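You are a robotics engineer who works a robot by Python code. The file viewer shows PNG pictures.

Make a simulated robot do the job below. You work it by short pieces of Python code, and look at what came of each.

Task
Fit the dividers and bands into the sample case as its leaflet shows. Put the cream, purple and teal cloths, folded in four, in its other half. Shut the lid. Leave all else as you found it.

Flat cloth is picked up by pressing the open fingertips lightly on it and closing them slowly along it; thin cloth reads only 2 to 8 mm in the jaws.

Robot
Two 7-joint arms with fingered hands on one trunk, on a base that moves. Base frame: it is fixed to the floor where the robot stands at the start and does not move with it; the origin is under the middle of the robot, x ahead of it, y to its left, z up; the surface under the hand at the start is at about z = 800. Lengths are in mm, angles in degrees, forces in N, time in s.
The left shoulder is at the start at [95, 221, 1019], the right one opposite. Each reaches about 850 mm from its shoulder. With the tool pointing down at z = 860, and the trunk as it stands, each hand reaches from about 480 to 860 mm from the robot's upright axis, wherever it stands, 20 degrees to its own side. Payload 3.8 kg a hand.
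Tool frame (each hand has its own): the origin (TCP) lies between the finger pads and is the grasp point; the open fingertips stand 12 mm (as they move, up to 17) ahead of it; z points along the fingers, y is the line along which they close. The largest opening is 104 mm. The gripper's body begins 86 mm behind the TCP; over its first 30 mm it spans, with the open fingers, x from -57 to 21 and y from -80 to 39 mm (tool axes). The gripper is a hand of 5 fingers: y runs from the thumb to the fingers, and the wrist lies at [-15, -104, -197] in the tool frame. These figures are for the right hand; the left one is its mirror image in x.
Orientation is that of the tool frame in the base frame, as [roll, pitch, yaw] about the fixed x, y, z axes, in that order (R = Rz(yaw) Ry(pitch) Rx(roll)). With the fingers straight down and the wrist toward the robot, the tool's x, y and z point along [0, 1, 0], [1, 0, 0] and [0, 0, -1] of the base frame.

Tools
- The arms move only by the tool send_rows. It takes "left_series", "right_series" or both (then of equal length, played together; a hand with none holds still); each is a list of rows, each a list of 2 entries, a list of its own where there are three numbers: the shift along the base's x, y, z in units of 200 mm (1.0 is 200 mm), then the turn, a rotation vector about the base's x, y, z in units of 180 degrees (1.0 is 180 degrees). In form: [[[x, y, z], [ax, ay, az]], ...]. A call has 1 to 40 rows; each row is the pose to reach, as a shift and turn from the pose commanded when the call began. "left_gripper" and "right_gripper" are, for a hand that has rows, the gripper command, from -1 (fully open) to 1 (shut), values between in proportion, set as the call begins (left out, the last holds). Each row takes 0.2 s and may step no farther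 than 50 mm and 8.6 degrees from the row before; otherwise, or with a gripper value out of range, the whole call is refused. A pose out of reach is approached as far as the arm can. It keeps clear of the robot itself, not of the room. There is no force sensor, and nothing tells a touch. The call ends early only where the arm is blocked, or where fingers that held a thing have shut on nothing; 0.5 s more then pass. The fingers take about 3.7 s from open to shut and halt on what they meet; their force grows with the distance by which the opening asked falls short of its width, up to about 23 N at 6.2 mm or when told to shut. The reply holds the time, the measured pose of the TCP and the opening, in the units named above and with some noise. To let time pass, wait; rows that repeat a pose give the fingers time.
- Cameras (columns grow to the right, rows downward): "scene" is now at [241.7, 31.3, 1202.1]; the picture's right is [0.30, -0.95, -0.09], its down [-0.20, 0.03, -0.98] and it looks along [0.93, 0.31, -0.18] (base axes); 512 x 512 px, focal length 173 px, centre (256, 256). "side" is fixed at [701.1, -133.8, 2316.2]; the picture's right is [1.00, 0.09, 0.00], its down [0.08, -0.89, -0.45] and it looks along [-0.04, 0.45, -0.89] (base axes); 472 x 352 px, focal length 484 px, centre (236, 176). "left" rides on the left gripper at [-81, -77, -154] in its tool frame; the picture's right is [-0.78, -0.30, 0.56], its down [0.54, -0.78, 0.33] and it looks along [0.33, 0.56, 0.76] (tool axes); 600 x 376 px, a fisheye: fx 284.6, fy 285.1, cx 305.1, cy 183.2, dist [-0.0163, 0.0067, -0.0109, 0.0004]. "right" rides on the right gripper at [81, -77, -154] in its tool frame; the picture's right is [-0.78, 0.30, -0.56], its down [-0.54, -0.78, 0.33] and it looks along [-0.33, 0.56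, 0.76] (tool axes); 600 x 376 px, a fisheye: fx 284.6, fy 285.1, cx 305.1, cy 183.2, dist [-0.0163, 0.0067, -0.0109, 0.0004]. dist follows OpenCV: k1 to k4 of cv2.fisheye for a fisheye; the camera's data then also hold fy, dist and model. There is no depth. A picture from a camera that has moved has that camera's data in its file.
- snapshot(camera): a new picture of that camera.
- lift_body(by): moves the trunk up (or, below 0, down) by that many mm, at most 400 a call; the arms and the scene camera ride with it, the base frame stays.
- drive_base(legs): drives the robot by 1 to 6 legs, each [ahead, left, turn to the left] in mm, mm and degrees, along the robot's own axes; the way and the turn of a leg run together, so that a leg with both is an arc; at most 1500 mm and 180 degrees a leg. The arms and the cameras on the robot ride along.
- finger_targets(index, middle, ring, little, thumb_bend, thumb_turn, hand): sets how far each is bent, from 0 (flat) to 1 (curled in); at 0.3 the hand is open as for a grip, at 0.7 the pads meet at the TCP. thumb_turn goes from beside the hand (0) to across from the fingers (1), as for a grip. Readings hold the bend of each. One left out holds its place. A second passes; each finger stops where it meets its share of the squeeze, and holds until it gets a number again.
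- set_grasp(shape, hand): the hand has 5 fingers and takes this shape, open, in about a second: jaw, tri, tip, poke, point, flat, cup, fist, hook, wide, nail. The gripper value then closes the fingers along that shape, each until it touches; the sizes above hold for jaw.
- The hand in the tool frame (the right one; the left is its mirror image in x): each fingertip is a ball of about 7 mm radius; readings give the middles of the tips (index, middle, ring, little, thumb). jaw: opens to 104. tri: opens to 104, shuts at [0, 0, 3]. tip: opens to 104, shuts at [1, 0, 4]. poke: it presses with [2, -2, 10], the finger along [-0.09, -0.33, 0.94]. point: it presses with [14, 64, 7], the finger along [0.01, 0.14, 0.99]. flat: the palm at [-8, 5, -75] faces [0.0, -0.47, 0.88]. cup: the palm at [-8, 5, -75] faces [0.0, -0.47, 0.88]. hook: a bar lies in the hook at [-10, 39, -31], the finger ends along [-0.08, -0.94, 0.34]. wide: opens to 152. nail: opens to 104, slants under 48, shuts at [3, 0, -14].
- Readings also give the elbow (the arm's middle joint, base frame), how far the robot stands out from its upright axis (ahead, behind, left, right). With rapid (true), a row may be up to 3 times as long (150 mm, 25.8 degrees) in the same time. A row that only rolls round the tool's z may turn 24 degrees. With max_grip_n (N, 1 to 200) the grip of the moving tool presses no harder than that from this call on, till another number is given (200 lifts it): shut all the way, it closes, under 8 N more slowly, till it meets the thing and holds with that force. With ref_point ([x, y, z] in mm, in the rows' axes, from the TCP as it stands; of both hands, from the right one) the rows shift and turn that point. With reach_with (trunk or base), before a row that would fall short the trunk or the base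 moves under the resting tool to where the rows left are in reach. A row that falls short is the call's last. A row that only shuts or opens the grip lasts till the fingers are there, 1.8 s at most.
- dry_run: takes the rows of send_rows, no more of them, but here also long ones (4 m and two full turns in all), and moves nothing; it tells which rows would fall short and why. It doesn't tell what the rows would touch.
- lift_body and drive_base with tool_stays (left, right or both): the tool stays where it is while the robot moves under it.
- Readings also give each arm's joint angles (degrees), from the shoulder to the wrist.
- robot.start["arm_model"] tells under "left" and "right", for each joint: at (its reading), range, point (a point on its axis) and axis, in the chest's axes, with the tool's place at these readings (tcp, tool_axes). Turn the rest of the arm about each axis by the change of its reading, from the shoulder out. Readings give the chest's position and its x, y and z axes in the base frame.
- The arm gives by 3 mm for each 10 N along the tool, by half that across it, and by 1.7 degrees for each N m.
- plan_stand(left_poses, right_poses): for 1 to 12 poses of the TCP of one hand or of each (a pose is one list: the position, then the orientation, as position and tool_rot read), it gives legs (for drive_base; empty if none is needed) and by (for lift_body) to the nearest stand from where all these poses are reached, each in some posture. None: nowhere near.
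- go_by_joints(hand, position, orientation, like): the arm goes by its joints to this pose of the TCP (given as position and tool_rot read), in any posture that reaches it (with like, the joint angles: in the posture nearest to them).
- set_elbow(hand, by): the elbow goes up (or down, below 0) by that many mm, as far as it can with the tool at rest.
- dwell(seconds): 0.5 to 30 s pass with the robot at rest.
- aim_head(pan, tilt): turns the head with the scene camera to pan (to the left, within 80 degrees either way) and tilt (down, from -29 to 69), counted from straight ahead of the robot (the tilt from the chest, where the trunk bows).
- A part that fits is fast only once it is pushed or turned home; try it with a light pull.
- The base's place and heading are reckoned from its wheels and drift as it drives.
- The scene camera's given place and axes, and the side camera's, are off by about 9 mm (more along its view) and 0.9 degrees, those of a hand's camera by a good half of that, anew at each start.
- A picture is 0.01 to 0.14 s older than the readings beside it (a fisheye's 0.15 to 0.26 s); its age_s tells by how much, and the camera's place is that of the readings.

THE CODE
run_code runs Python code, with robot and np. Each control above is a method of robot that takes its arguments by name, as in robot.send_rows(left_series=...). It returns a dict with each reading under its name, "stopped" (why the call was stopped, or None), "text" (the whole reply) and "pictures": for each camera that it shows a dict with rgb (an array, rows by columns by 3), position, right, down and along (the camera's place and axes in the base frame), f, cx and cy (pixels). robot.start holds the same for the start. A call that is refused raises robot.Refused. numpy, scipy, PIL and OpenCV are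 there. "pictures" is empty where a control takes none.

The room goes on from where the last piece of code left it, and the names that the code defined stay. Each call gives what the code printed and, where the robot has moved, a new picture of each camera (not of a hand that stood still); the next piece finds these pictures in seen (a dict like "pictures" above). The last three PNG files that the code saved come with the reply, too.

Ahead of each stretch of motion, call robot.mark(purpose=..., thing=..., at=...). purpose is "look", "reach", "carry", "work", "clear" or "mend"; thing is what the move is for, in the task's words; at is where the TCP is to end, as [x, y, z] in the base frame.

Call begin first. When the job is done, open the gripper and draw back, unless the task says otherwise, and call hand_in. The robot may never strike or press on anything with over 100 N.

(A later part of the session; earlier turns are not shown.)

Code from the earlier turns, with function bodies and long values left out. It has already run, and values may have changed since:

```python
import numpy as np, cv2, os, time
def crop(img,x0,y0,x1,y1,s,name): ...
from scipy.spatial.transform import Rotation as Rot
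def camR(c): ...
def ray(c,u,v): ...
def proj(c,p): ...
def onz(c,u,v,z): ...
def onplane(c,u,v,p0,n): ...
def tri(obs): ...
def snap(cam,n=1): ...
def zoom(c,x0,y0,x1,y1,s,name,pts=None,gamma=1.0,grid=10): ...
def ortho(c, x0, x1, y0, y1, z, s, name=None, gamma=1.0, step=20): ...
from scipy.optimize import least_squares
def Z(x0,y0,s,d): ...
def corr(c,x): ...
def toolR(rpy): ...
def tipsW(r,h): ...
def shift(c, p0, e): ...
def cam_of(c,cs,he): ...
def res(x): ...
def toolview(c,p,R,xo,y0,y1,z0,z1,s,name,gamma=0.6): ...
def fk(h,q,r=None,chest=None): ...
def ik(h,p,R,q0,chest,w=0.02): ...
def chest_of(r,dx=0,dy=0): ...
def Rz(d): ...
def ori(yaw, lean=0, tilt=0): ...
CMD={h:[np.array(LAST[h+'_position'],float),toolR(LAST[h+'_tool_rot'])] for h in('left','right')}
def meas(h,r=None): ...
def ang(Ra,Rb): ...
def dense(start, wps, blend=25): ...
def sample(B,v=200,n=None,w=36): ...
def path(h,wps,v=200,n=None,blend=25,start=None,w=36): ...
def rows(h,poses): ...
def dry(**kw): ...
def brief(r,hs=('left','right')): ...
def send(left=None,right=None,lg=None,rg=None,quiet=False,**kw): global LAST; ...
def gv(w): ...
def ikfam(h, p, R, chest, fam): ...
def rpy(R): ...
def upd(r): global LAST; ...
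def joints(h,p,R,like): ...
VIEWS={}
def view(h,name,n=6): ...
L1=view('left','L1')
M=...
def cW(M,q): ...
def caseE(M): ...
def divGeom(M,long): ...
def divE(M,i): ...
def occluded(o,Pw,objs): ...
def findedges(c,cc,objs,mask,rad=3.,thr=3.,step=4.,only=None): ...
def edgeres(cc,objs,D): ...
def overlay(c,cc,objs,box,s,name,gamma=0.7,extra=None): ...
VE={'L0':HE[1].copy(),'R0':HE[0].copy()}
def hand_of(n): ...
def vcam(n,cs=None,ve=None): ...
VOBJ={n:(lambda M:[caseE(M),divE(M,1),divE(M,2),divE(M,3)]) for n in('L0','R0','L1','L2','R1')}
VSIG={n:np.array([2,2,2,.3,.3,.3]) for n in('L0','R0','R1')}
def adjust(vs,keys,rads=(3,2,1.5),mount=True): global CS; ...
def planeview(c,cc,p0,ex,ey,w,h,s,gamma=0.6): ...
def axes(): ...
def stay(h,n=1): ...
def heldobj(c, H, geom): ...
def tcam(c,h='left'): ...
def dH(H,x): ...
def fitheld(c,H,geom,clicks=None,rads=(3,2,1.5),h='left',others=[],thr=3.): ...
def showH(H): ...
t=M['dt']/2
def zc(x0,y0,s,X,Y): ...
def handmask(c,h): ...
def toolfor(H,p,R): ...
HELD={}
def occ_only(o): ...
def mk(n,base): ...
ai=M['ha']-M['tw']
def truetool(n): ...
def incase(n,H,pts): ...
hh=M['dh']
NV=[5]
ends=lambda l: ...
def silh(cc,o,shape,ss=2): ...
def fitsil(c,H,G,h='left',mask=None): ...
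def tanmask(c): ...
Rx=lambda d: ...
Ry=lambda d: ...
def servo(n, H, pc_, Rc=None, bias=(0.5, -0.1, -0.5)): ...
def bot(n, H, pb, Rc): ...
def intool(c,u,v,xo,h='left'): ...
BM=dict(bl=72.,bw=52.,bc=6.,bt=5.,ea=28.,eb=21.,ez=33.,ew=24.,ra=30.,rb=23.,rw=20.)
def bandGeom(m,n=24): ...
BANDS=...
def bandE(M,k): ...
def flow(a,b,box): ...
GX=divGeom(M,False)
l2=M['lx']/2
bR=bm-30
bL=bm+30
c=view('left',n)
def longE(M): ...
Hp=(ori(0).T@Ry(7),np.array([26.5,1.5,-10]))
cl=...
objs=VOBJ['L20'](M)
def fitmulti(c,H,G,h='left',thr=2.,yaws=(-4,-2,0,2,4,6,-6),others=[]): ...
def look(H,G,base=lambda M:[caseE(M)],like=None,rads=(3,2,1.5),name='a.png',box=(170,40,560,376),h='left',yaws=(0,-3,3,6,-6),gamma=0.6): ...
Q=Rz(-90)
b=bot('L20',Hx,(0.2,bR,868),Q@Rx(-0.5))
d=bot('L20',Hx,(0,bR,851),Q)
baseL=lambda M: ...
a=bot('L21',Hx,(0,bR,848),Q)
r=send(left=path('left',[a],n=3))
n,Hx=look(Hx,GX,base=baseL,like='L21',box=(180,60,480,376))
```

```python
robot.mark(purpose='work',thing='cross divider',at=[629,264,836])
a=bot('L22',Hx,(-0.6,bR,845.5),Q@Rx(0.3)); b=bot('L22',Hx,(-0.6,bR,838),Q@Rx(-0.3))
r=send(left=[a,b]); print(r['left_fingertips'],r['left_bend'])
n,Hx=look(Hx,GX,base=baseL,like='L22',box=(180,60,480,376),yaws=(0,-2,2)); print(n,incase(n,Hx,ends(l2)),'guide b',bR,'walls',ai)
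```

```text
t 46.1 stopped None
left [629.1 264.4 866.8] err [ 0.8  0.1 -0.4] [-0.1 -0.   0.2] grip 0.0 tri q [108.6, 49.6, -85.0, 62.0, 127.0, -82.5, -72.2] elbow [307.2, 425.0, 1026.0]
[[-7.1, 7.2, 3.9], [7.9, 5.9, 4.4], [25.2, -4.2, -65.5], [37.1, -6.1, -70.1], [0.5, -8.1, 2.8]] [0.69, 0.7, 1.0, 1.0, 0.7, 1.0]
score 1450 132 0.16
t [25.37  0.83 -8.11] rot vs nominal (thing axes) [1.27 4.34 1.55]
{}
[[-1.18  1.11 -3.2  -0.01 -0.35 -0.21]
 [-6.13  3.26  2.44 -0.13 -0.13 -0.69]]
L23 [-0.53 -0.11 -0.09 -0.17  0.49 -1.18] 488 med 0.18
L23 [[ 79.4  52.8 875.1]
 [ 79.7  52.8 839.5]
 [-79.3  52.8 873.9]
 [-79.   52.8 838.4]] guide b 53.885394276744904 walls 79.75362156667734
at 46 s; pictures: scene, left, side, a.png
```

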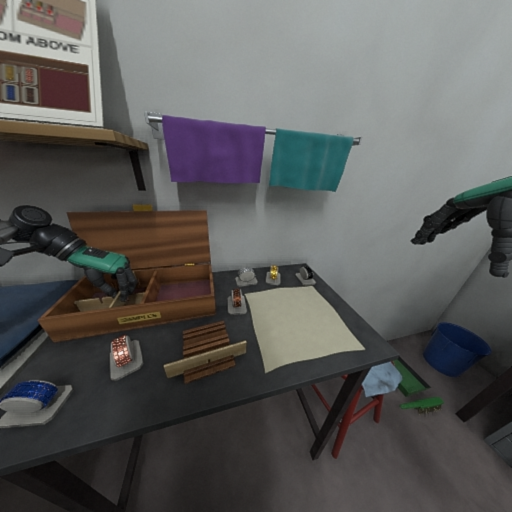

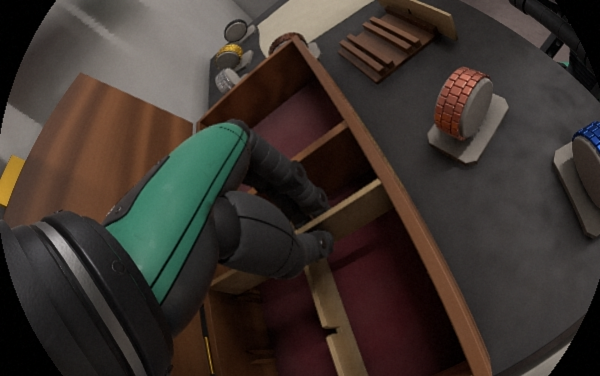

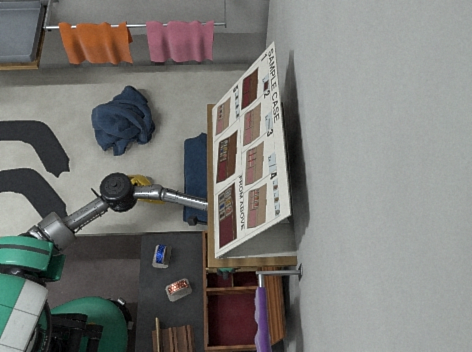

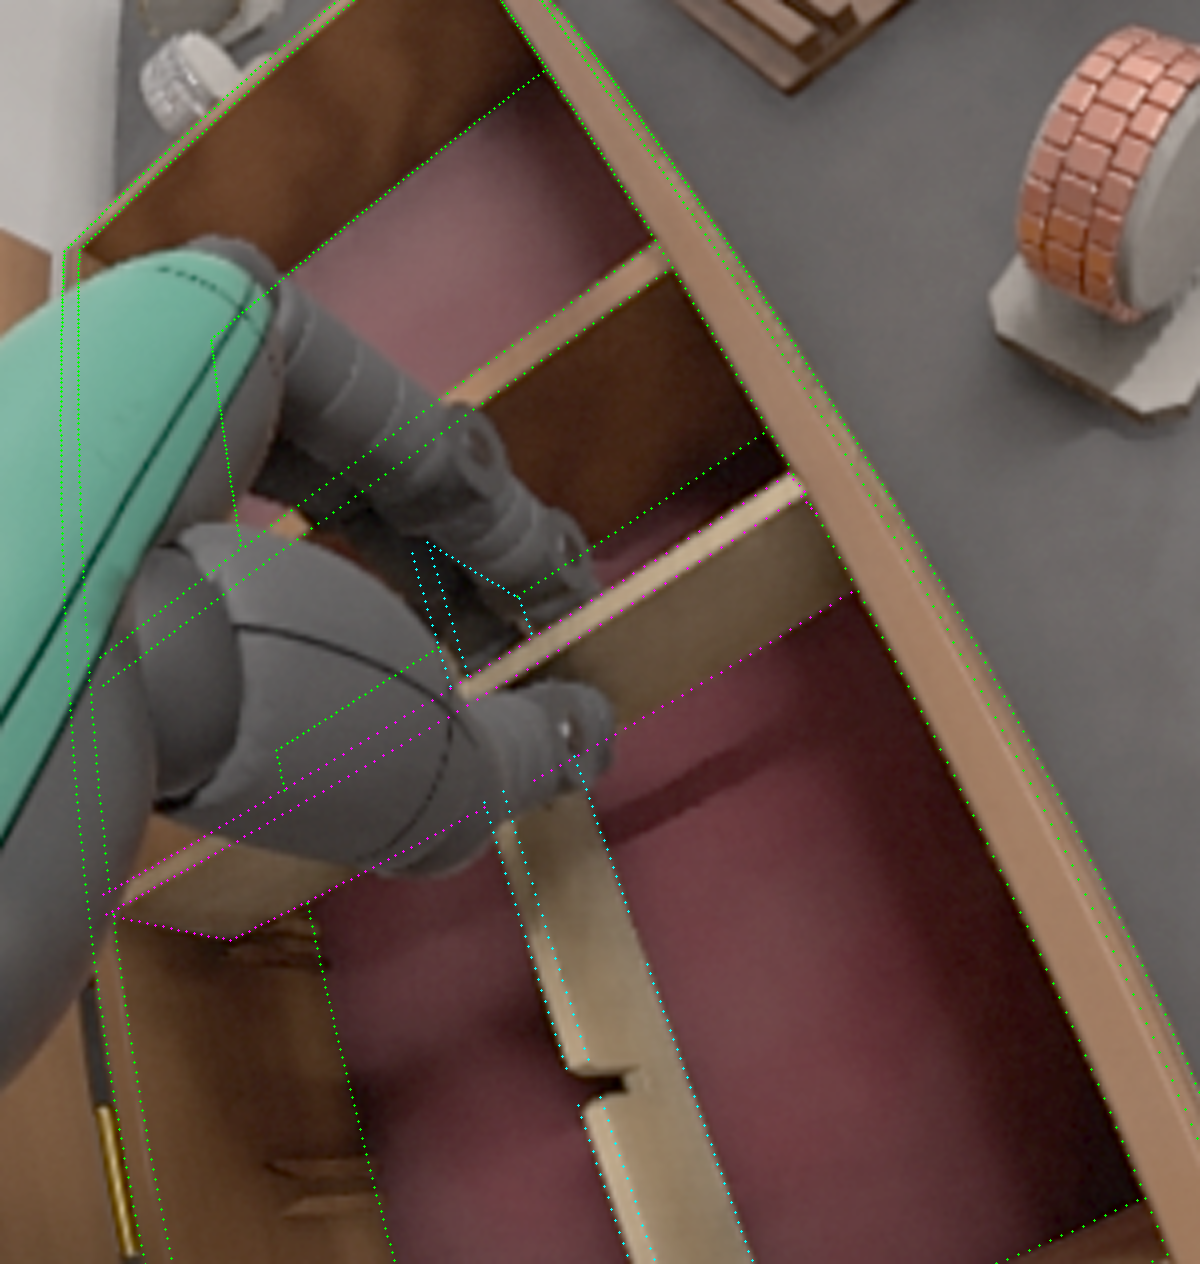

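```python
a=bot('L23',Hx,(-0.5,bR-0.3,831),Q); b=bot('L23',Hx,(-0.5,bR-0.3,808),Q)
r=send(left=[a]+path('left',[b],start=a,n=6)); print(r['left_fingertips'],r['left_bend'])
def crossE(M,b):
    E,B=divGeom(M,False); return E,B,Rz(M['cth']-90),cW(M,(0,b,M['zf']+M['dh']))
baseLR=lambda M:[caseE(M),longE(M),crossE(M,bR)]
n,_=look(None,None,base=baseLR,like='L23',box=(180,60,480,376))
```

```text
t 47.8 stopped None
left [628.9 264.8 837.3] err [ 1.  -0.4  0.8] [ 0.1 -0.1 -0.1] grip 0.0 tri q [105.2, 49.7, -84.6, 62.0, 126.5, -80.6, -74.0] elbow [307.1, 425.1, 1013.8]
[[-9.1, 6.4, 4.1], [9.0, 6.3, 4.3], [25.2, -4.2, -65.5], [37.1, -6.1, -70.1], [0.5, -8.1, 2.8]] [0.69, 0.7, 1.0, 1.0, 0.69, 1.0]
{}
[[-1.18  1.11 -3.2  -0.01 -0.35 -0.21]
 [-6.13  3.26  2.44 -0.13 -0.13 -0.69]]
L24 [-0.58  0.31 -0.99 -0.15  0.47 -1.17] 509 med 0.22
at 48 s; pictures: scene, left, side, a.png
```

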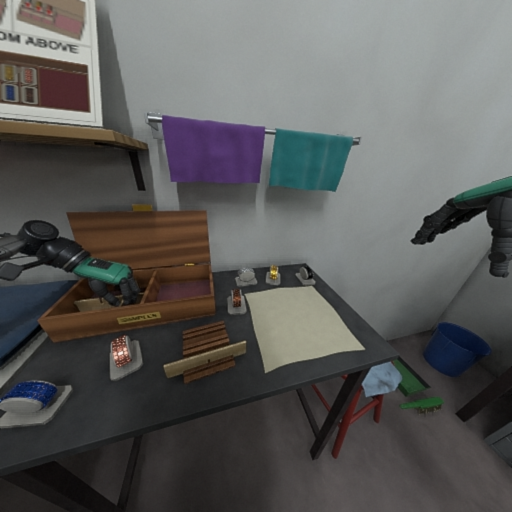

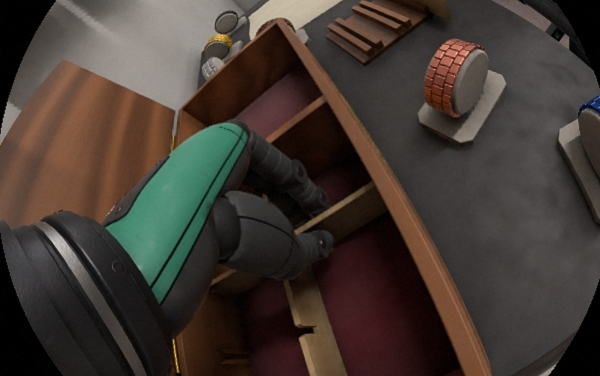

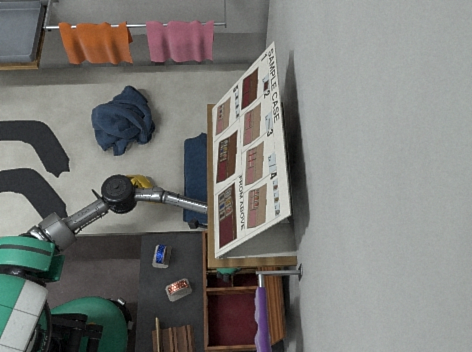

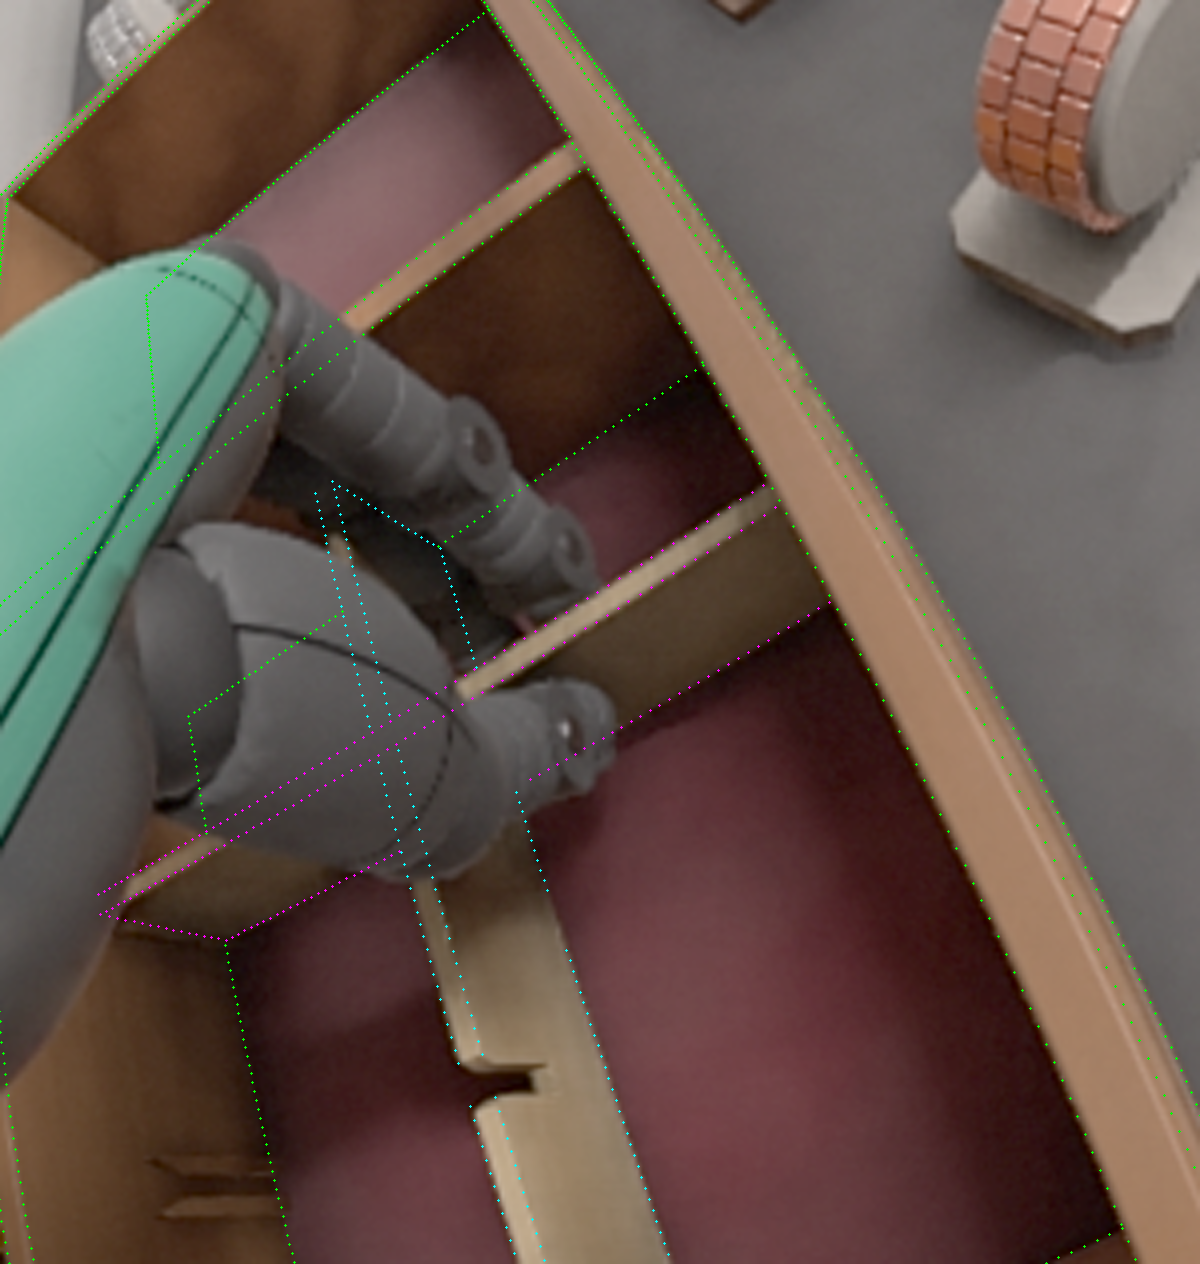

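```python
for k in('cx','cy','cth','d3x','d3y','d3t'): M['o'+k]=M[k]
def old(M):
    m=dict(M)
    for k in('cx','cy','cth','d3x','d3y','d3t'): m[k]=M['o'+k]
    return m
M.update(ea=26.,eb=18.,ez=30.,ra=28.5,rb=20.5,ew=25.,rw=20.,bl=73.,rosex=494.,rosey=204.,brownx=631.,browny=-36.,goldx=761.,goldy=-179.,blackx=746.,blacky=-304.,blackt=-3.,silvery=-76.5,silverx=751.)
bl=lambda M,ks:[bandE(M,k) for k in ks]
VOBJ['L0']=lambda M:[caseE(old(M)),divE(M,1),divE(M,2),divE(old(M),3)]+bl(M,['rose','blue'])
VOBJ['R0']=lambda M:[caseE(old(M)),divE(M,1),divE(M,2),divE(old(M),3)]+bl(M,['rose','brown','silver','gold'])
VOBJ['L1']=lambda M:[caseE(old(M)),divE(M,1),divE(M,2),divE(old(M),3)]+bl(M,['brown','silver','gold','blue'])
VOBJ['L2']=lambda M:[caseE(old(M)),divE(M,1),divE(M,2),divE(old(M),3)]+bl(M,['brown','silver'])
VOBJ['R1']=lambda M:[caseE(old(M)),divE(M,1),divE(M,2),divE(old(M),3)]+bl(M,['brown','silver','gold','black'])
VOBJ['L5']=mk('L5',lambda M:[caseE(old(M))]+bl(M,['rose']))
adjust(['L0','R0','L1','L2','R1'],[k+s for k in BANDS for s in'xyt'],rads=(4,3,2),mount=False)
# first guess of the moved rack from the lifted view
c=VIEWS['Lx1']; cc=tcam(c); pr=onz(cc,463.5,298.5,M['dz']); print(pr)
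c=VIEWS['L20']; cc=tcam(c); p1=onz(cc,281.5,16,M['dz']); p2=onz(cc,457,46.5,M['dz']); print(p1,p2)
overlay(L1,vcam('L1'),[bandE(M,k) for k in('brown','silver','gold')],(350,0,520,170),7,'a.png')
overlay(VIEWS['L20'],tcam(VIEWS['L20']),[divE(M,3)]+bl(M,['rose','blue']),(340,0,600,260),5,'b.png')
```

```text
{'rosex': 492.81, 'rosey': 202.93, 'roset': 31.82, 'bluex': 424.91, 'bluey': 304.96, 'bluet': 87.07, 'brownx': 630.93, 'browny': -34.77, 'brownt': 1.78, 'silverx': 752.19, 'silvery': -74.94, 'silvert': 96.38, 'goldx': 759.88, 'goldy': -178.35, 'goldt': -15.64, 'blackx': 748.04, 'blacky': -300.23, 'blackt': 6.92}
[[-1.18  1.11 -3.2  -0.01 -0.35 -0.21]
 [-6.13  3.26  2.44 -0.13 -0.13 -0.69]]
L0 [ 2.    1.13 -2.33 -0.36  0.01 -0.11] 1350 med 0.12
R0 [-1.98  1.57  0.64  0.05 -0.12 -0.01] 1489 med 0.24
L1 [ 1.29 -0.59 -0.88  0.13  0.08  0.08] 1059 med 0.2
L2 [ 0.35 -0.22  1.64  0.07 -0.04  0.06] 696 med 0.25
R1 [ 0.28  3.41  1.28 -0.23 -0.06  0.11] 771 med 0.37
[475.9 -49.4 843.1]
[ 632.7 -327.3  843.1] [440.9 109.2 843.1]
at 48 s; pictures: a.png, b.png
```

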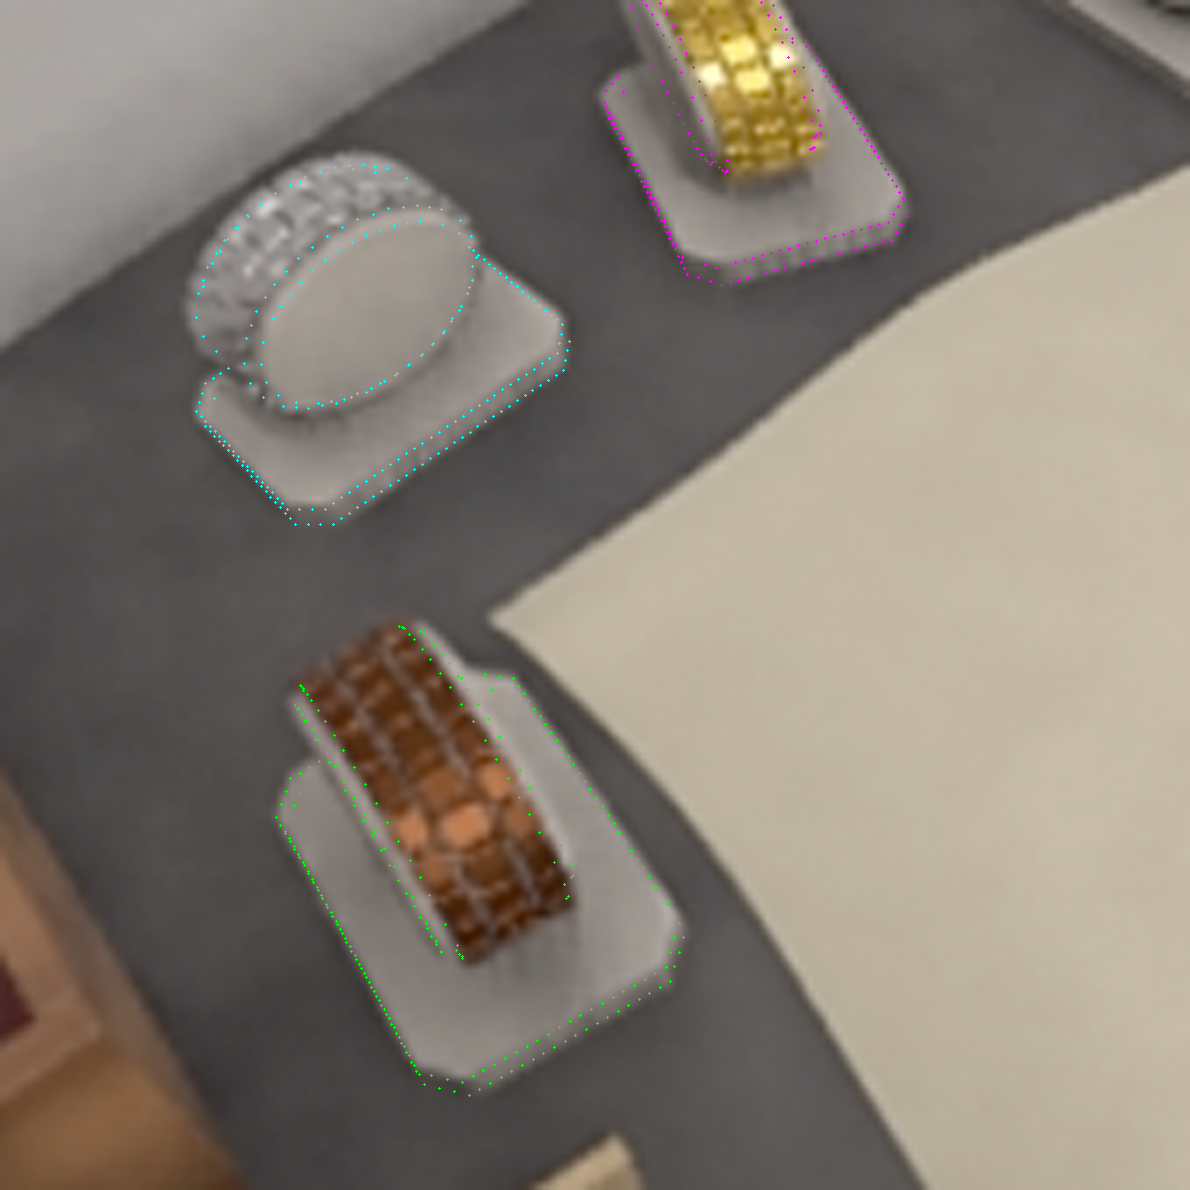

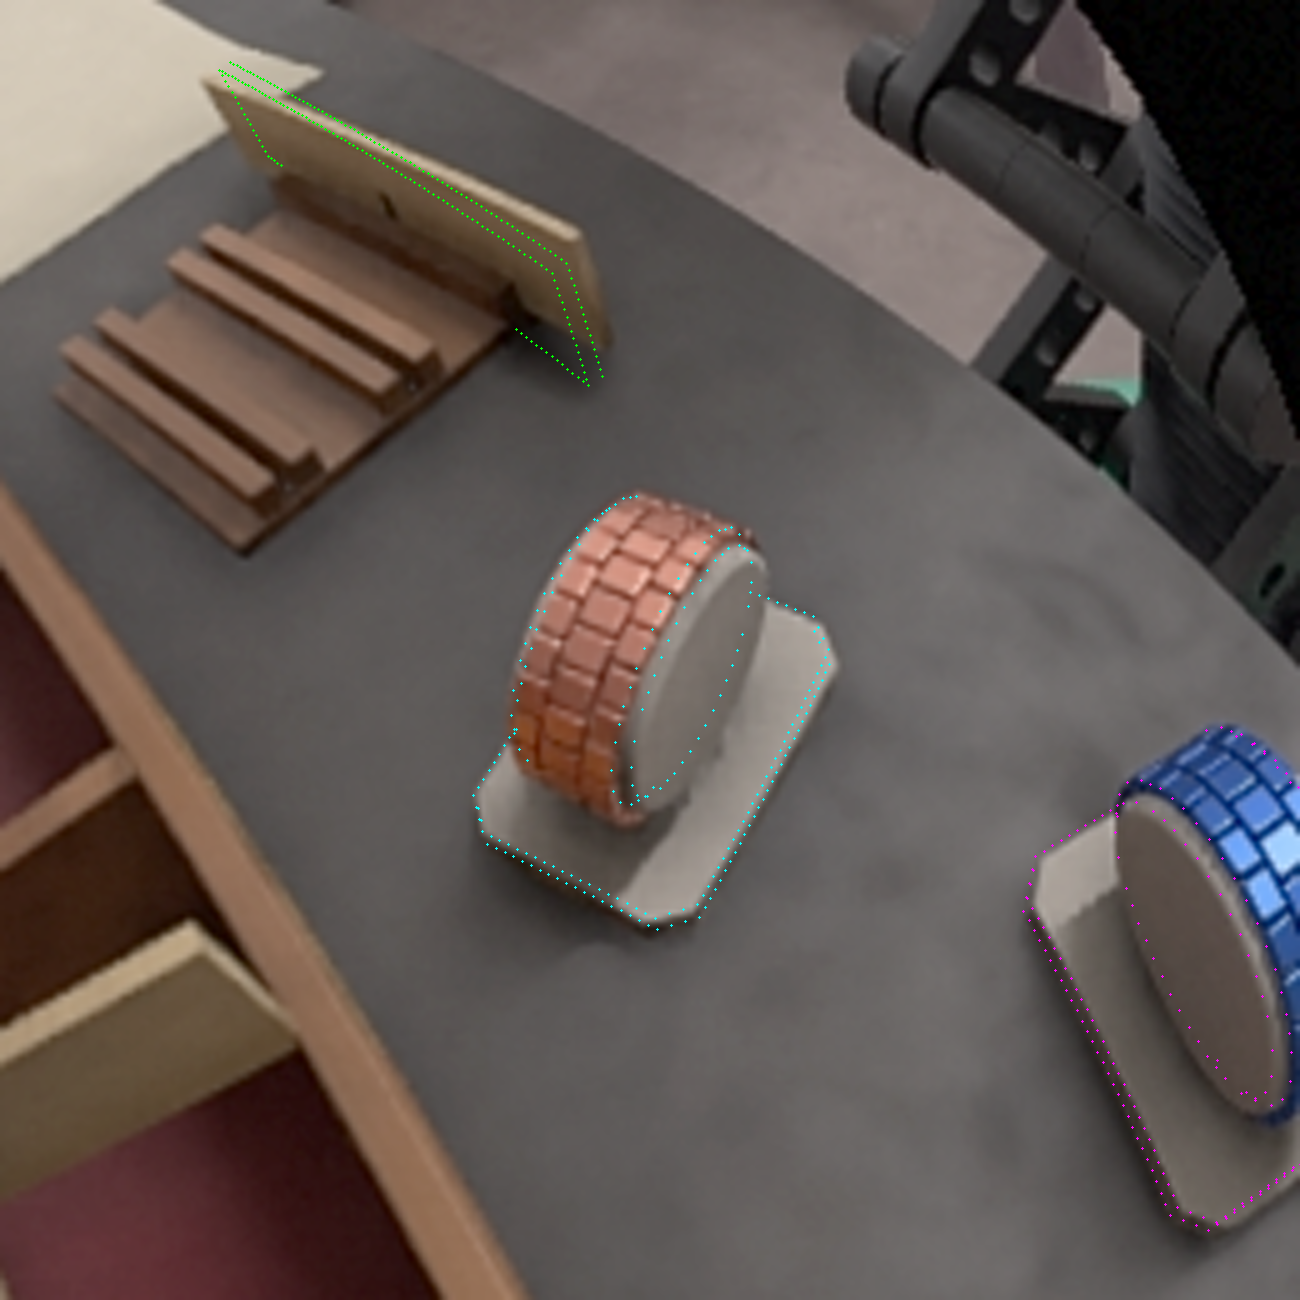

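```python
M.update(d3x=459.,d3y=29.5,d3t=12.,ew=29.,rw=21.,ea=26.5,eb=18.5,ra=29.,rb=21.,cth=7.1,cx=661.)
HELD['Lx1']=(fitheld(VIEWS['Lx1'],(ori(0).T@Rot.from_rotvec(np.radians([0.36,7.83,4.73])).as_matrix(),np.array([26.48,-0.06,-10.18])),GX,rads=(1.5,)),GX)
VOBJ['Lx1']=mk('Lx1',lambda M:[caseE(M),divE(M,3)]+bl(M,['brown','silver','gold','rose'])); VSIG['Lx1']=np.array([1,1,1,.15,.15,.15])
for n in('L20','L21','L22','L23'):
    VOBJ[n]=mk(n,lambda M:[caseE(M),longE(M),divE(M,3)]+bl(M,['rose','blue'])); VSIG[n]=np.array([2,2,2,.4,.4,.4]); VE[n][5]+=0.6
t0=time.time()
adjust(['Lx1','L20','L21'],['cx','cy','cth','d3x','d3y','d3t'],rads=(4,3),mount=False)
adjust(['L0','R0','L1','L2','R1','L5','Lx1','L20','L21'],['cx','cy','cth','d3x','d3y','d3t']+list(BM)+[k+s for k in BANDS for s in'xyt'],rads=(2.5,1.5,1.5),mount=False); print(time.time()-t0)
overlay(VIEWS['Lx1'],vcam('Lx1'),VOBJ['Lx1'](M),(180,0,560,376),3.3,'a.png')
overlay(VIEWS['L20'],vcam('L20'),[divE(M,3)]+bl(M,['rose','blue']),(340,0,600,260),5,'b.png')
```

```text
n 151 med 0.1 sd [0.41 0.09 0.53 0.28 0.23 0.2 ]
{'cx': 661.76, 'cy': 214.52, 'cth': 7.65, 'd3x': 460.35, 'd3y': 28.83, 'd3t': 12.39}
[[-1.18  1.11 -3.2  -0.01 -0.35 -0.21]
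 [-6.13  3.26  2.44 -0.13 -0.13 -0.69]]
Lx1 [ 0.16  0.1  -0.95  0.19  0.04  0.02] 683 med 0.37
L20 [ 1.11 -0.46 -1.33 -0.29  0.53  0.04] 815 med 0.24
L21 [ 0.15 -0.01 -0.3  -0.16  0.36  0.06] 736 med 0.22
{'cx': 661.89, 'cy': 214.41, 'cth': 7.64, 'd3x': 460.25, 'd3y': 28.64, 'd3t': 12.38, 'bl': 74.78, 'bw': 52.84, 'bc': 7.09, 'bt': 4.72, 'ea': 26.83, 'eb': 18.87, 'ez': 29.51, 'ew': 28.03, 'ra': 30.2, 'rb': 22.02, 'rw': 21.18, 'rosex': 492.83, 'rosey': 203.1, 'roset': 29.83, 'bluex': 424.6, 'bluey': 305.33, 'bluet': 86.96, 'brownx': 631.77, 'browny': -35.01, 'brownt': 2.01, 'silverx': 753.74, 'silvery': -75.32, 'silvert': 97.53, 'goldx': 760.82, 'goldy': -179.0, 'goldt': -14.67, 'blackx': 747.99, 'blacky': -301.54, 'blackt': 6.52}
[[-1.18  1.11 -3.2  -0.01 -0.35 -0.21]
 [-6.13  3.26  2.44 -0.13 -0.13 -0.69]]
L0 [ 1.89  0.69 -1.2  -0.28  0.09 -0.06] 1342 med 0.12
R0 [-2.07  1.82  1.13 -0.03 -0.13 -0.01] 1447 med 0.2
L1 [ 1.27 -0.47 -0.85  0.1   0.07  0.06] 1022 med 0.14
L2 [ 0.32 -0.2   1.67  0.05 -0.07  0.05] 672 med 0.21
R1 [-0.11  2.    1.91 -0.12  0.06  0.04] 703 med 0.24
L5 [ 0.62  0.57 -2.33 -0.    0.25  0.02] 606 med 0.13
Lx1 [ 0.01 -0.22 -0.56  0.14  0.01  0.06] 655 med 0.2
L20 [ 1.25 -0.47 -1.22 -0.28  0.57  0.02] 768 med 0.19
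L21 [ 0.29 -0.07 -0.21 -0.15  0.4   0.05] 720 med 0.19
94.0295238494873
at 48 s; pictures: a.png, b.png
```

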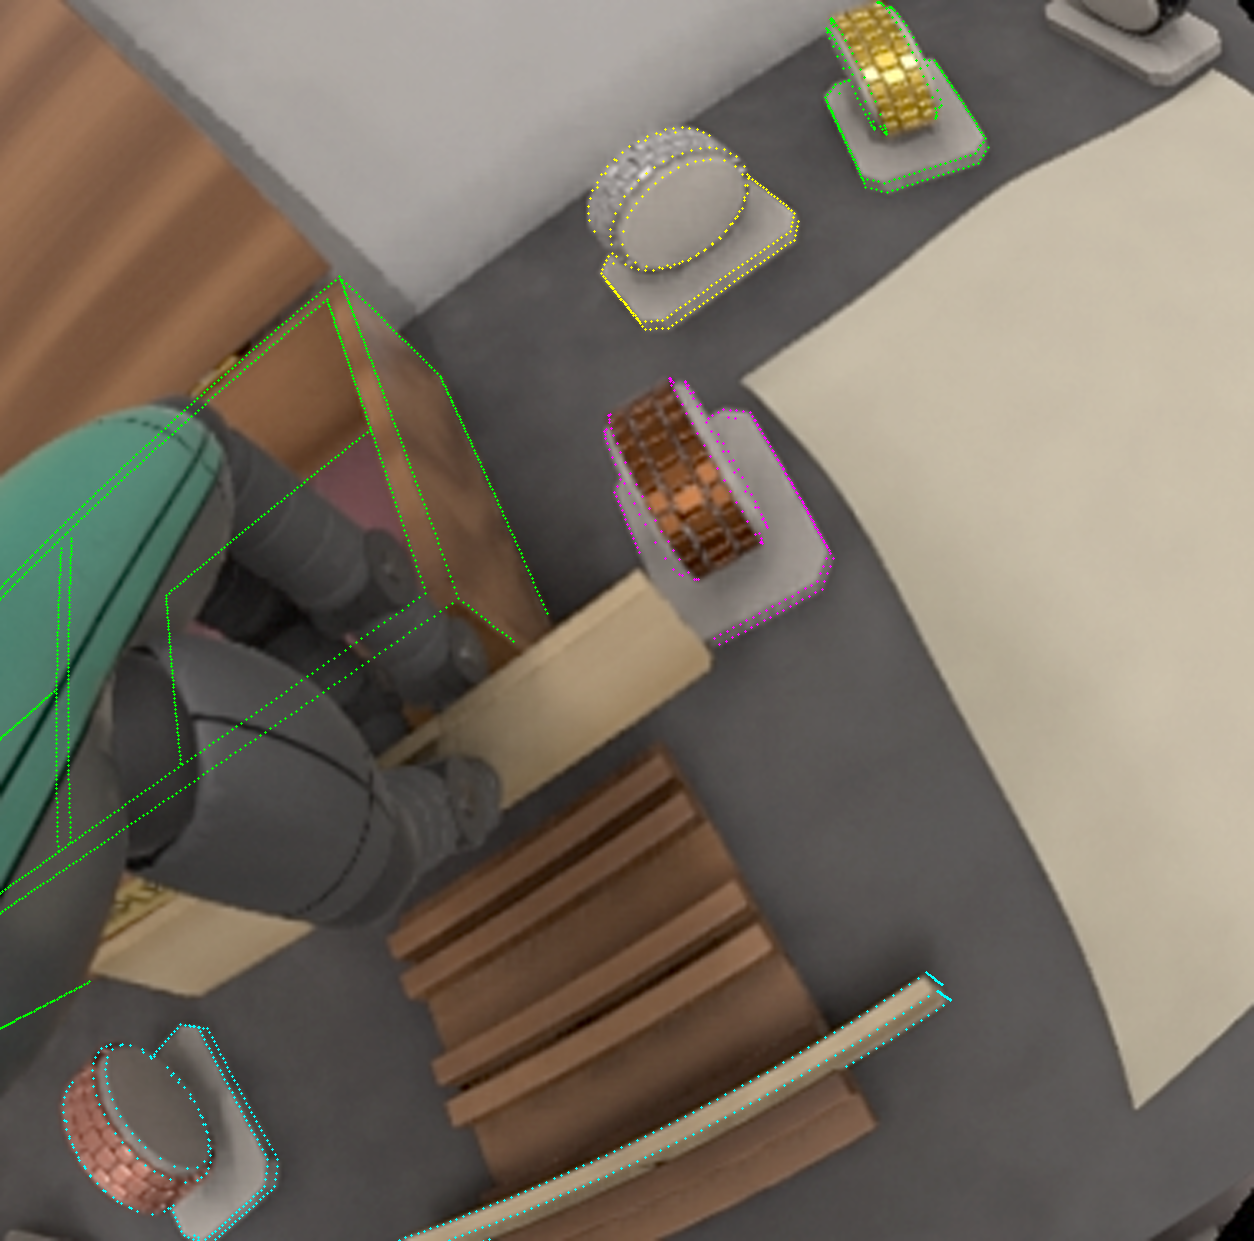

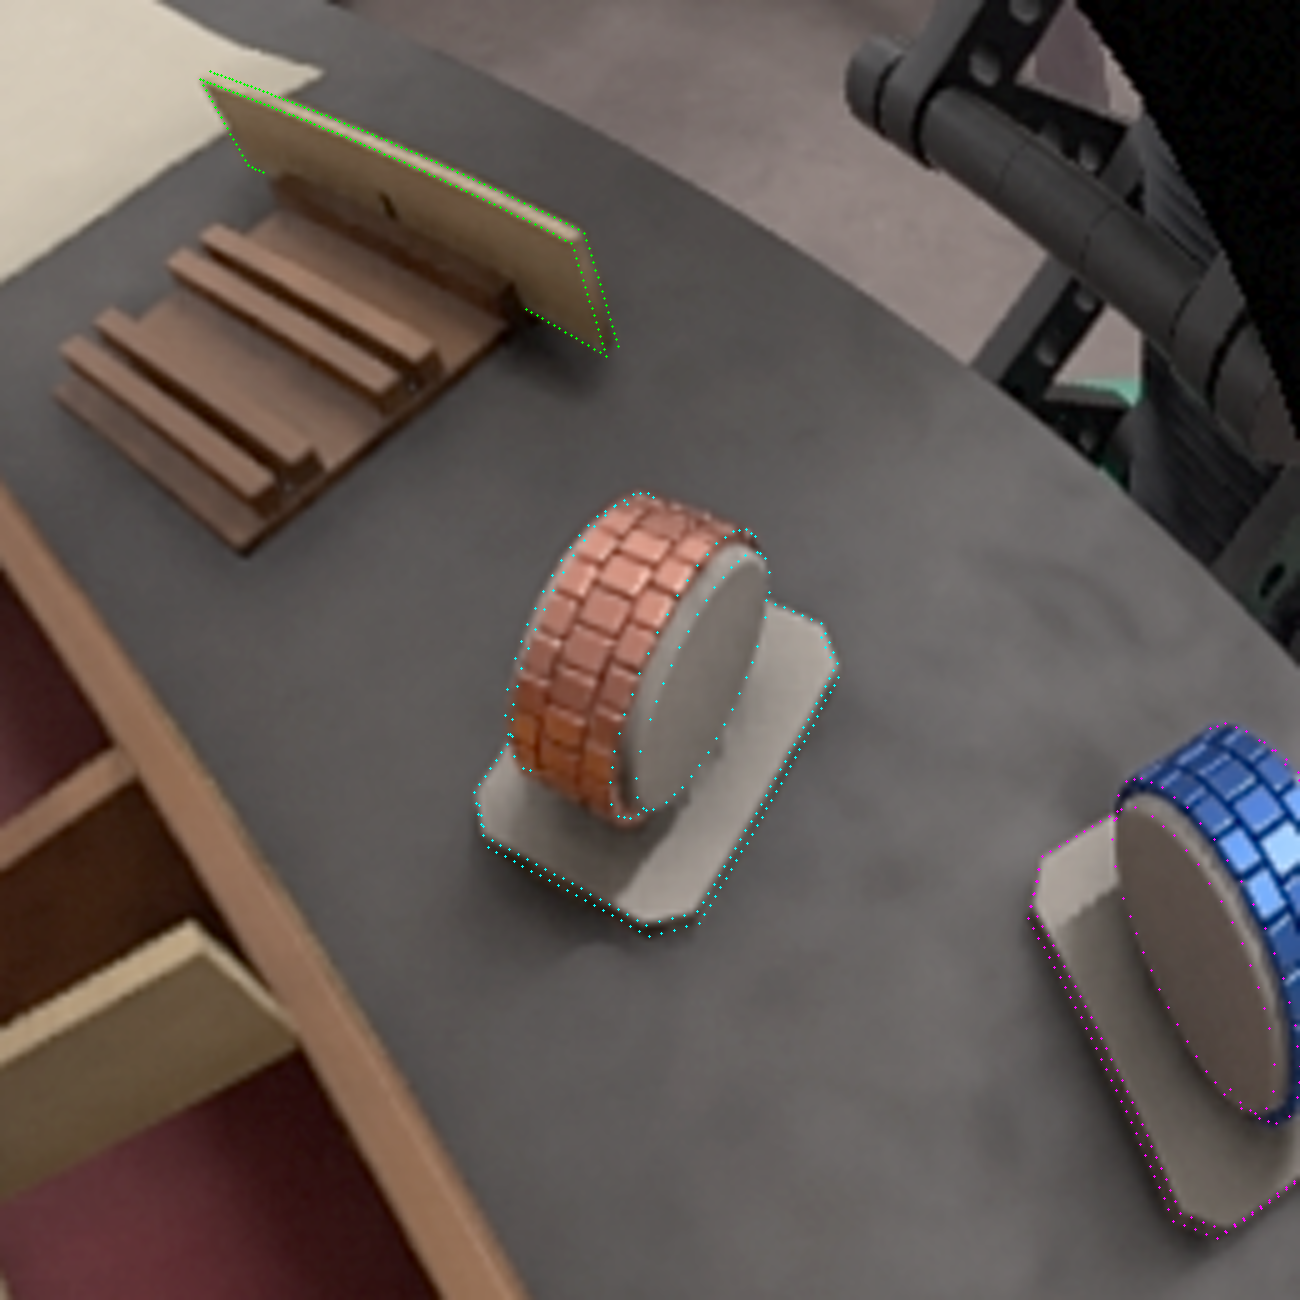

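```python
A_,B_,Z_=axes()
p,R=CMD['left']; p=p+[0,0,1.2]
robot.mark(purpose='clear',thing='cross divider',at=[628,265,900])
send(left=[(p,R)]*2,lg=gv(22),quiet=True)
d=Rz(M['d3t'])[:,1]; pg=np.array([M['d3x'],M['d3y'],835.0])-24*d; Rg=ori(M['d3t']-1,0,5)
robot.mark(purpose='reach',thing='second cross divider',at=pg.tolist())
ps=path('left',[(p+[0,0,75],R),(p+[-30,-15,80],Rz(10)@R),([pg[0]+15,pg[1]+25,900],Rg),(pg+[0,0,40],Rg),(pg,Rg)],v=220,blend=15); print(len(ps),dry(left=ps))
r=send(left=ps); print(r['left_fingertips'])
NV[0]=29; n='L29'; c=view('left',n); p,R=meas('left'); Hx=(R.T@Rz(M['d3t']),R.T@(np.array([M['d3x'],M['d3y'],M['dz']])-p)); showH(Hx)
Hx=fitmulti(c,Hx,GX,yaws=(0,-1.5,1.5)); showH(Hx)
overlay(c,tcam(c),[heldobj(c,Hx,GX)],(180,100,460,320),4.6,'a.png')
```

```text
19 every row is in reach
left fingertips at the last pose, as now bent (base frame): [[485.0, 0.0, 831.0], [482.0, 17.0, 832.0], [449.0, 27.0, 895.0], [445.0, 38.0, 900.0], [448.0, 2.0, 830.0]]
t 53.3 stopped None
left [466.    4.4 834.5] err [ 0.6 -0.8 -0.5] [-0.2 -0.1  0. ] grip 21.9 tri q [123.7, 24.9, -102.2, 126.2, 59.8, -93.4, 113.5] elbow [363.0, 318.1, 1090.0]
[[-8.8, 18.0, 4.5], [7.6, 17.3, 3.3], [25.3, -6.5, -56.1], [36.9, -8.2, -62.5], [-0.4, -18.9, 3.3]]
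t [24.86 -0.07 -8.78] rot vs nominal (thing axes) [0.24 5.1  0.97]
score 1391 133 0.19
t [25.4   0.6  -8.57] rot vs nominal (thing axes) [0.19 5.24 0.94]
at 53 s; pictures: scene, left, side, a.png
```

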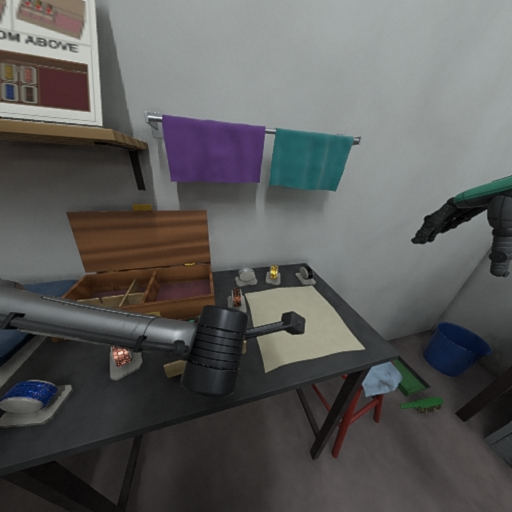

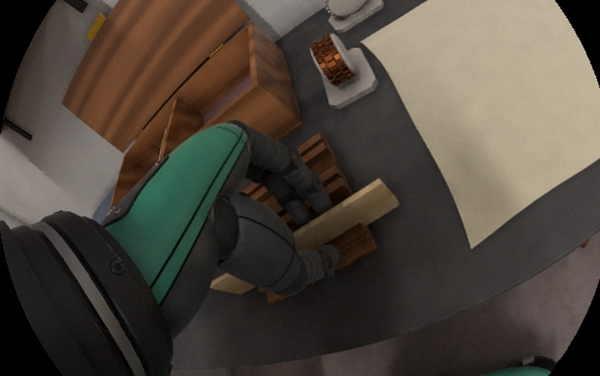

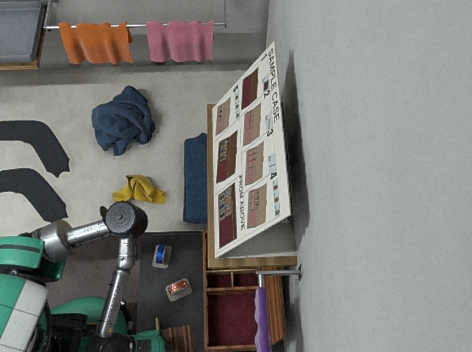

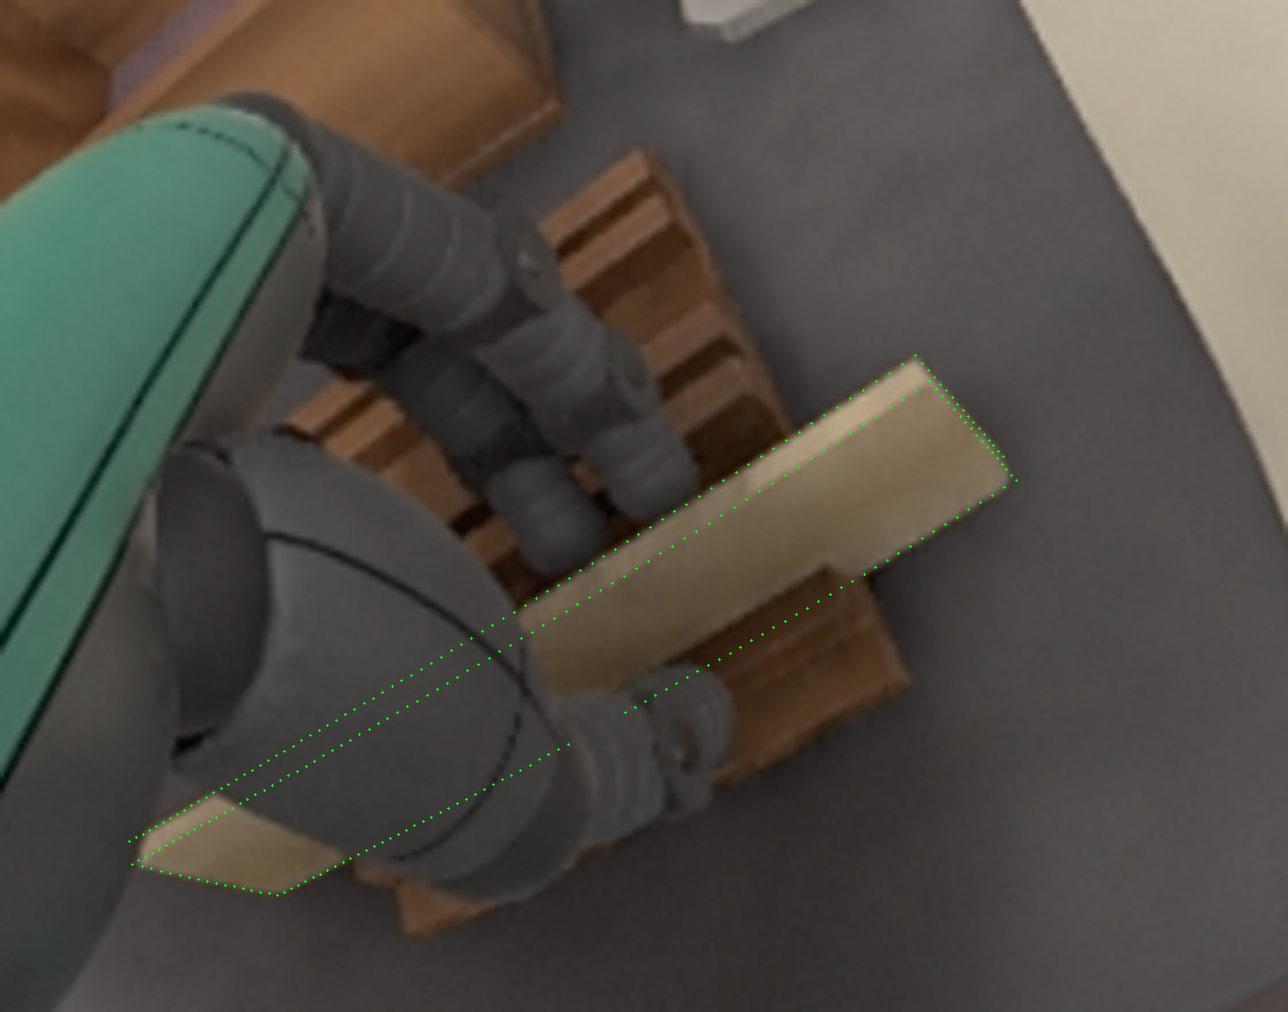

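```python
r=send(left=stay('left',2),lg=1,max_grip_n=7); print(r['left_fingertips'],r['left_bend'])
c=view('left','L29b'); Hx=fitmulti(c,Hx,GX,yaws=(0,-2,2)); showH(Hx)
overlay(c,tcam(c),[heldobj(c,Hx,GX)],(180,100,460,320),3.6,'a.png')
```

```text
t 55.3 stopped None
left [466.1   4.8 834.7] err [ 0.7 -0.4 -0.3] [-0.2 -0.1 -0.1] grip 0.9 tri q [123.7, 24.9, -102.2, 126.2, 59.8, -93.3, 113.4] elbow [363.0, 318.1, 1090.0]
[[-8.3, 6.3, 3.5], [8.6, 5.9, 4.5], [25.7, -7.1, -62.2], [37.0, -7.6, -66.8], [-0.5, -9.4, 3.0]] [0.7, 0.7, 0.99, 1.0, 0.69, 1.0]
score 1489 145 0.18
t [26.01 -0.18 -8.02] rot vs nominal (thing axes) [0.21 3.47 2.31]
at 55 s; pictures: scene, left, side, a.png
```

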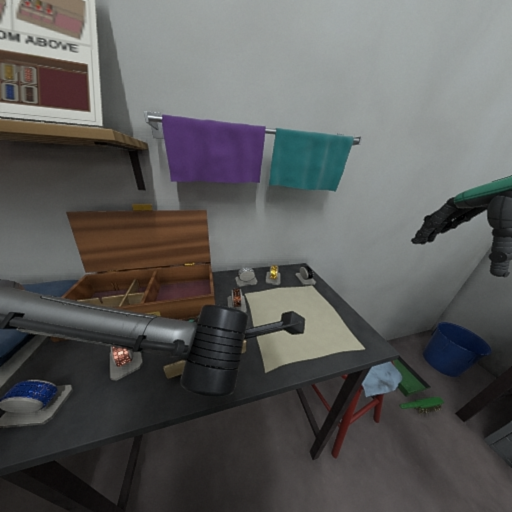

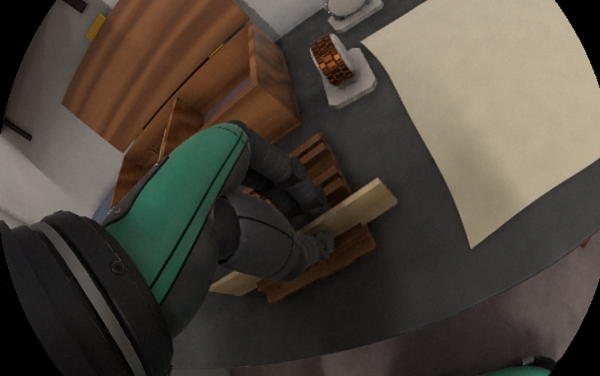

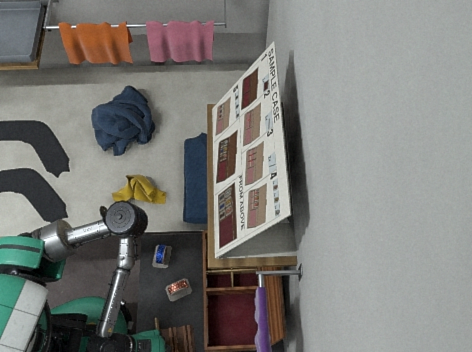

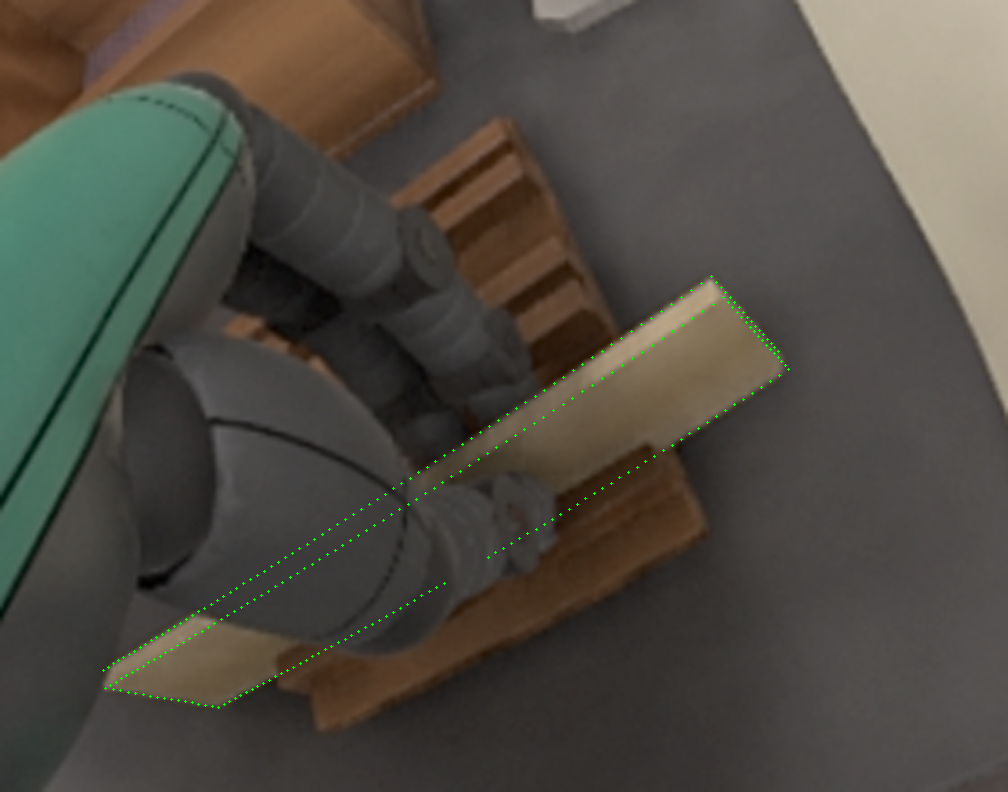

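```python
RX=Rz(M['cth']-90); pt=cW(M,(0,bL,0)); Hn=dH(Hx,np.array([0,0,0,-1.5,0.7,-1.5]))
robot.mark(purpose='carry',thing='second cross divider',at=[622,324,837])
p,R=CMD['left']; up=(p+[0,0,22],R)
w=[(p+[0,0,55],R),toolfor(Hn,[480,70,928],Rz(M['cth']-5)),toolfor(Hn,[pt[0]-35,pt[1]-35,928],Rz(M['cth']-80)),toolfor(Hn,[pt[0],pt[1],926],RX),toolfor(Hn,[pt[0],pt[1],915],RX)]
ps=[(p+[0,0,5],R),(p+[0,0,13],R),up]+path('left',w,v=200,blend=15,start=up); print(len(ps),dry(left=ps))
r=send(left=ps); print(r['left_fingertips'],r['left_bend'])
n,Hx=look(Hn,GX,base=baseLR,like='L21',box=(180,60,480,376),rads=(4,3,2,1.5)); print(n,incase(n,Hx,ends(l2)),'guide b',bL,'walls',ai)
```

```text
20 every row is in reach
left fingertips at the last pose, as now bent (base frame): [[614.0, 316.0, 904.0], [631.0, 318.0, 903.0], [643.0, 338.0, 968.0], [654.0, 340.0, 973.0], [620.0, 332.0, 903.0]]
t 59.8 stopped None
left [621.3 323.6 906.7] err [0.1 0.1 0.3] [ 0. -0. -0.] grip 0.0 tri q [115.3, 53.4, -88.2, 57.7, 129.5, -88.6, -76.5] elbow [292.0, 438.1, 1045.2]
[[-8.6, 6.8, 3.5], [7.9, 5.0, 3.8], [25.6, -4.1, -66.0], [36.7, -6.1, -71.3], [-0.5, -9.4, 3.0]] [0.7, 0.7, 1.0, 1.0, 0.69, 1.0]
score 1774 167 0.18
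t [24.5  -1.6  -7.21] rot vs nominal (thing axes) [-1.92  4.29  4.  ]
{}
[[-1.18  1.11 -3.2  -0.01 -0.35 -0.21]
 [-6.13  3.26  2.44 -0.13 -0.13 -0.69]]
L30 [ 1.06 -0.34 -2.43 -0.32  0.48 -0.09] 629 med 0.19
L30 [[ 78.9 119.  910.1]
 [ 78.2 118.9 874.6]
 [-79.5 110.7 913.4]
 [-80.3 110.7 877.8]] guide b 113.8853942767449 walls 79.75362156667734
at 60 s; pictures: scene, left, side, a.png
```

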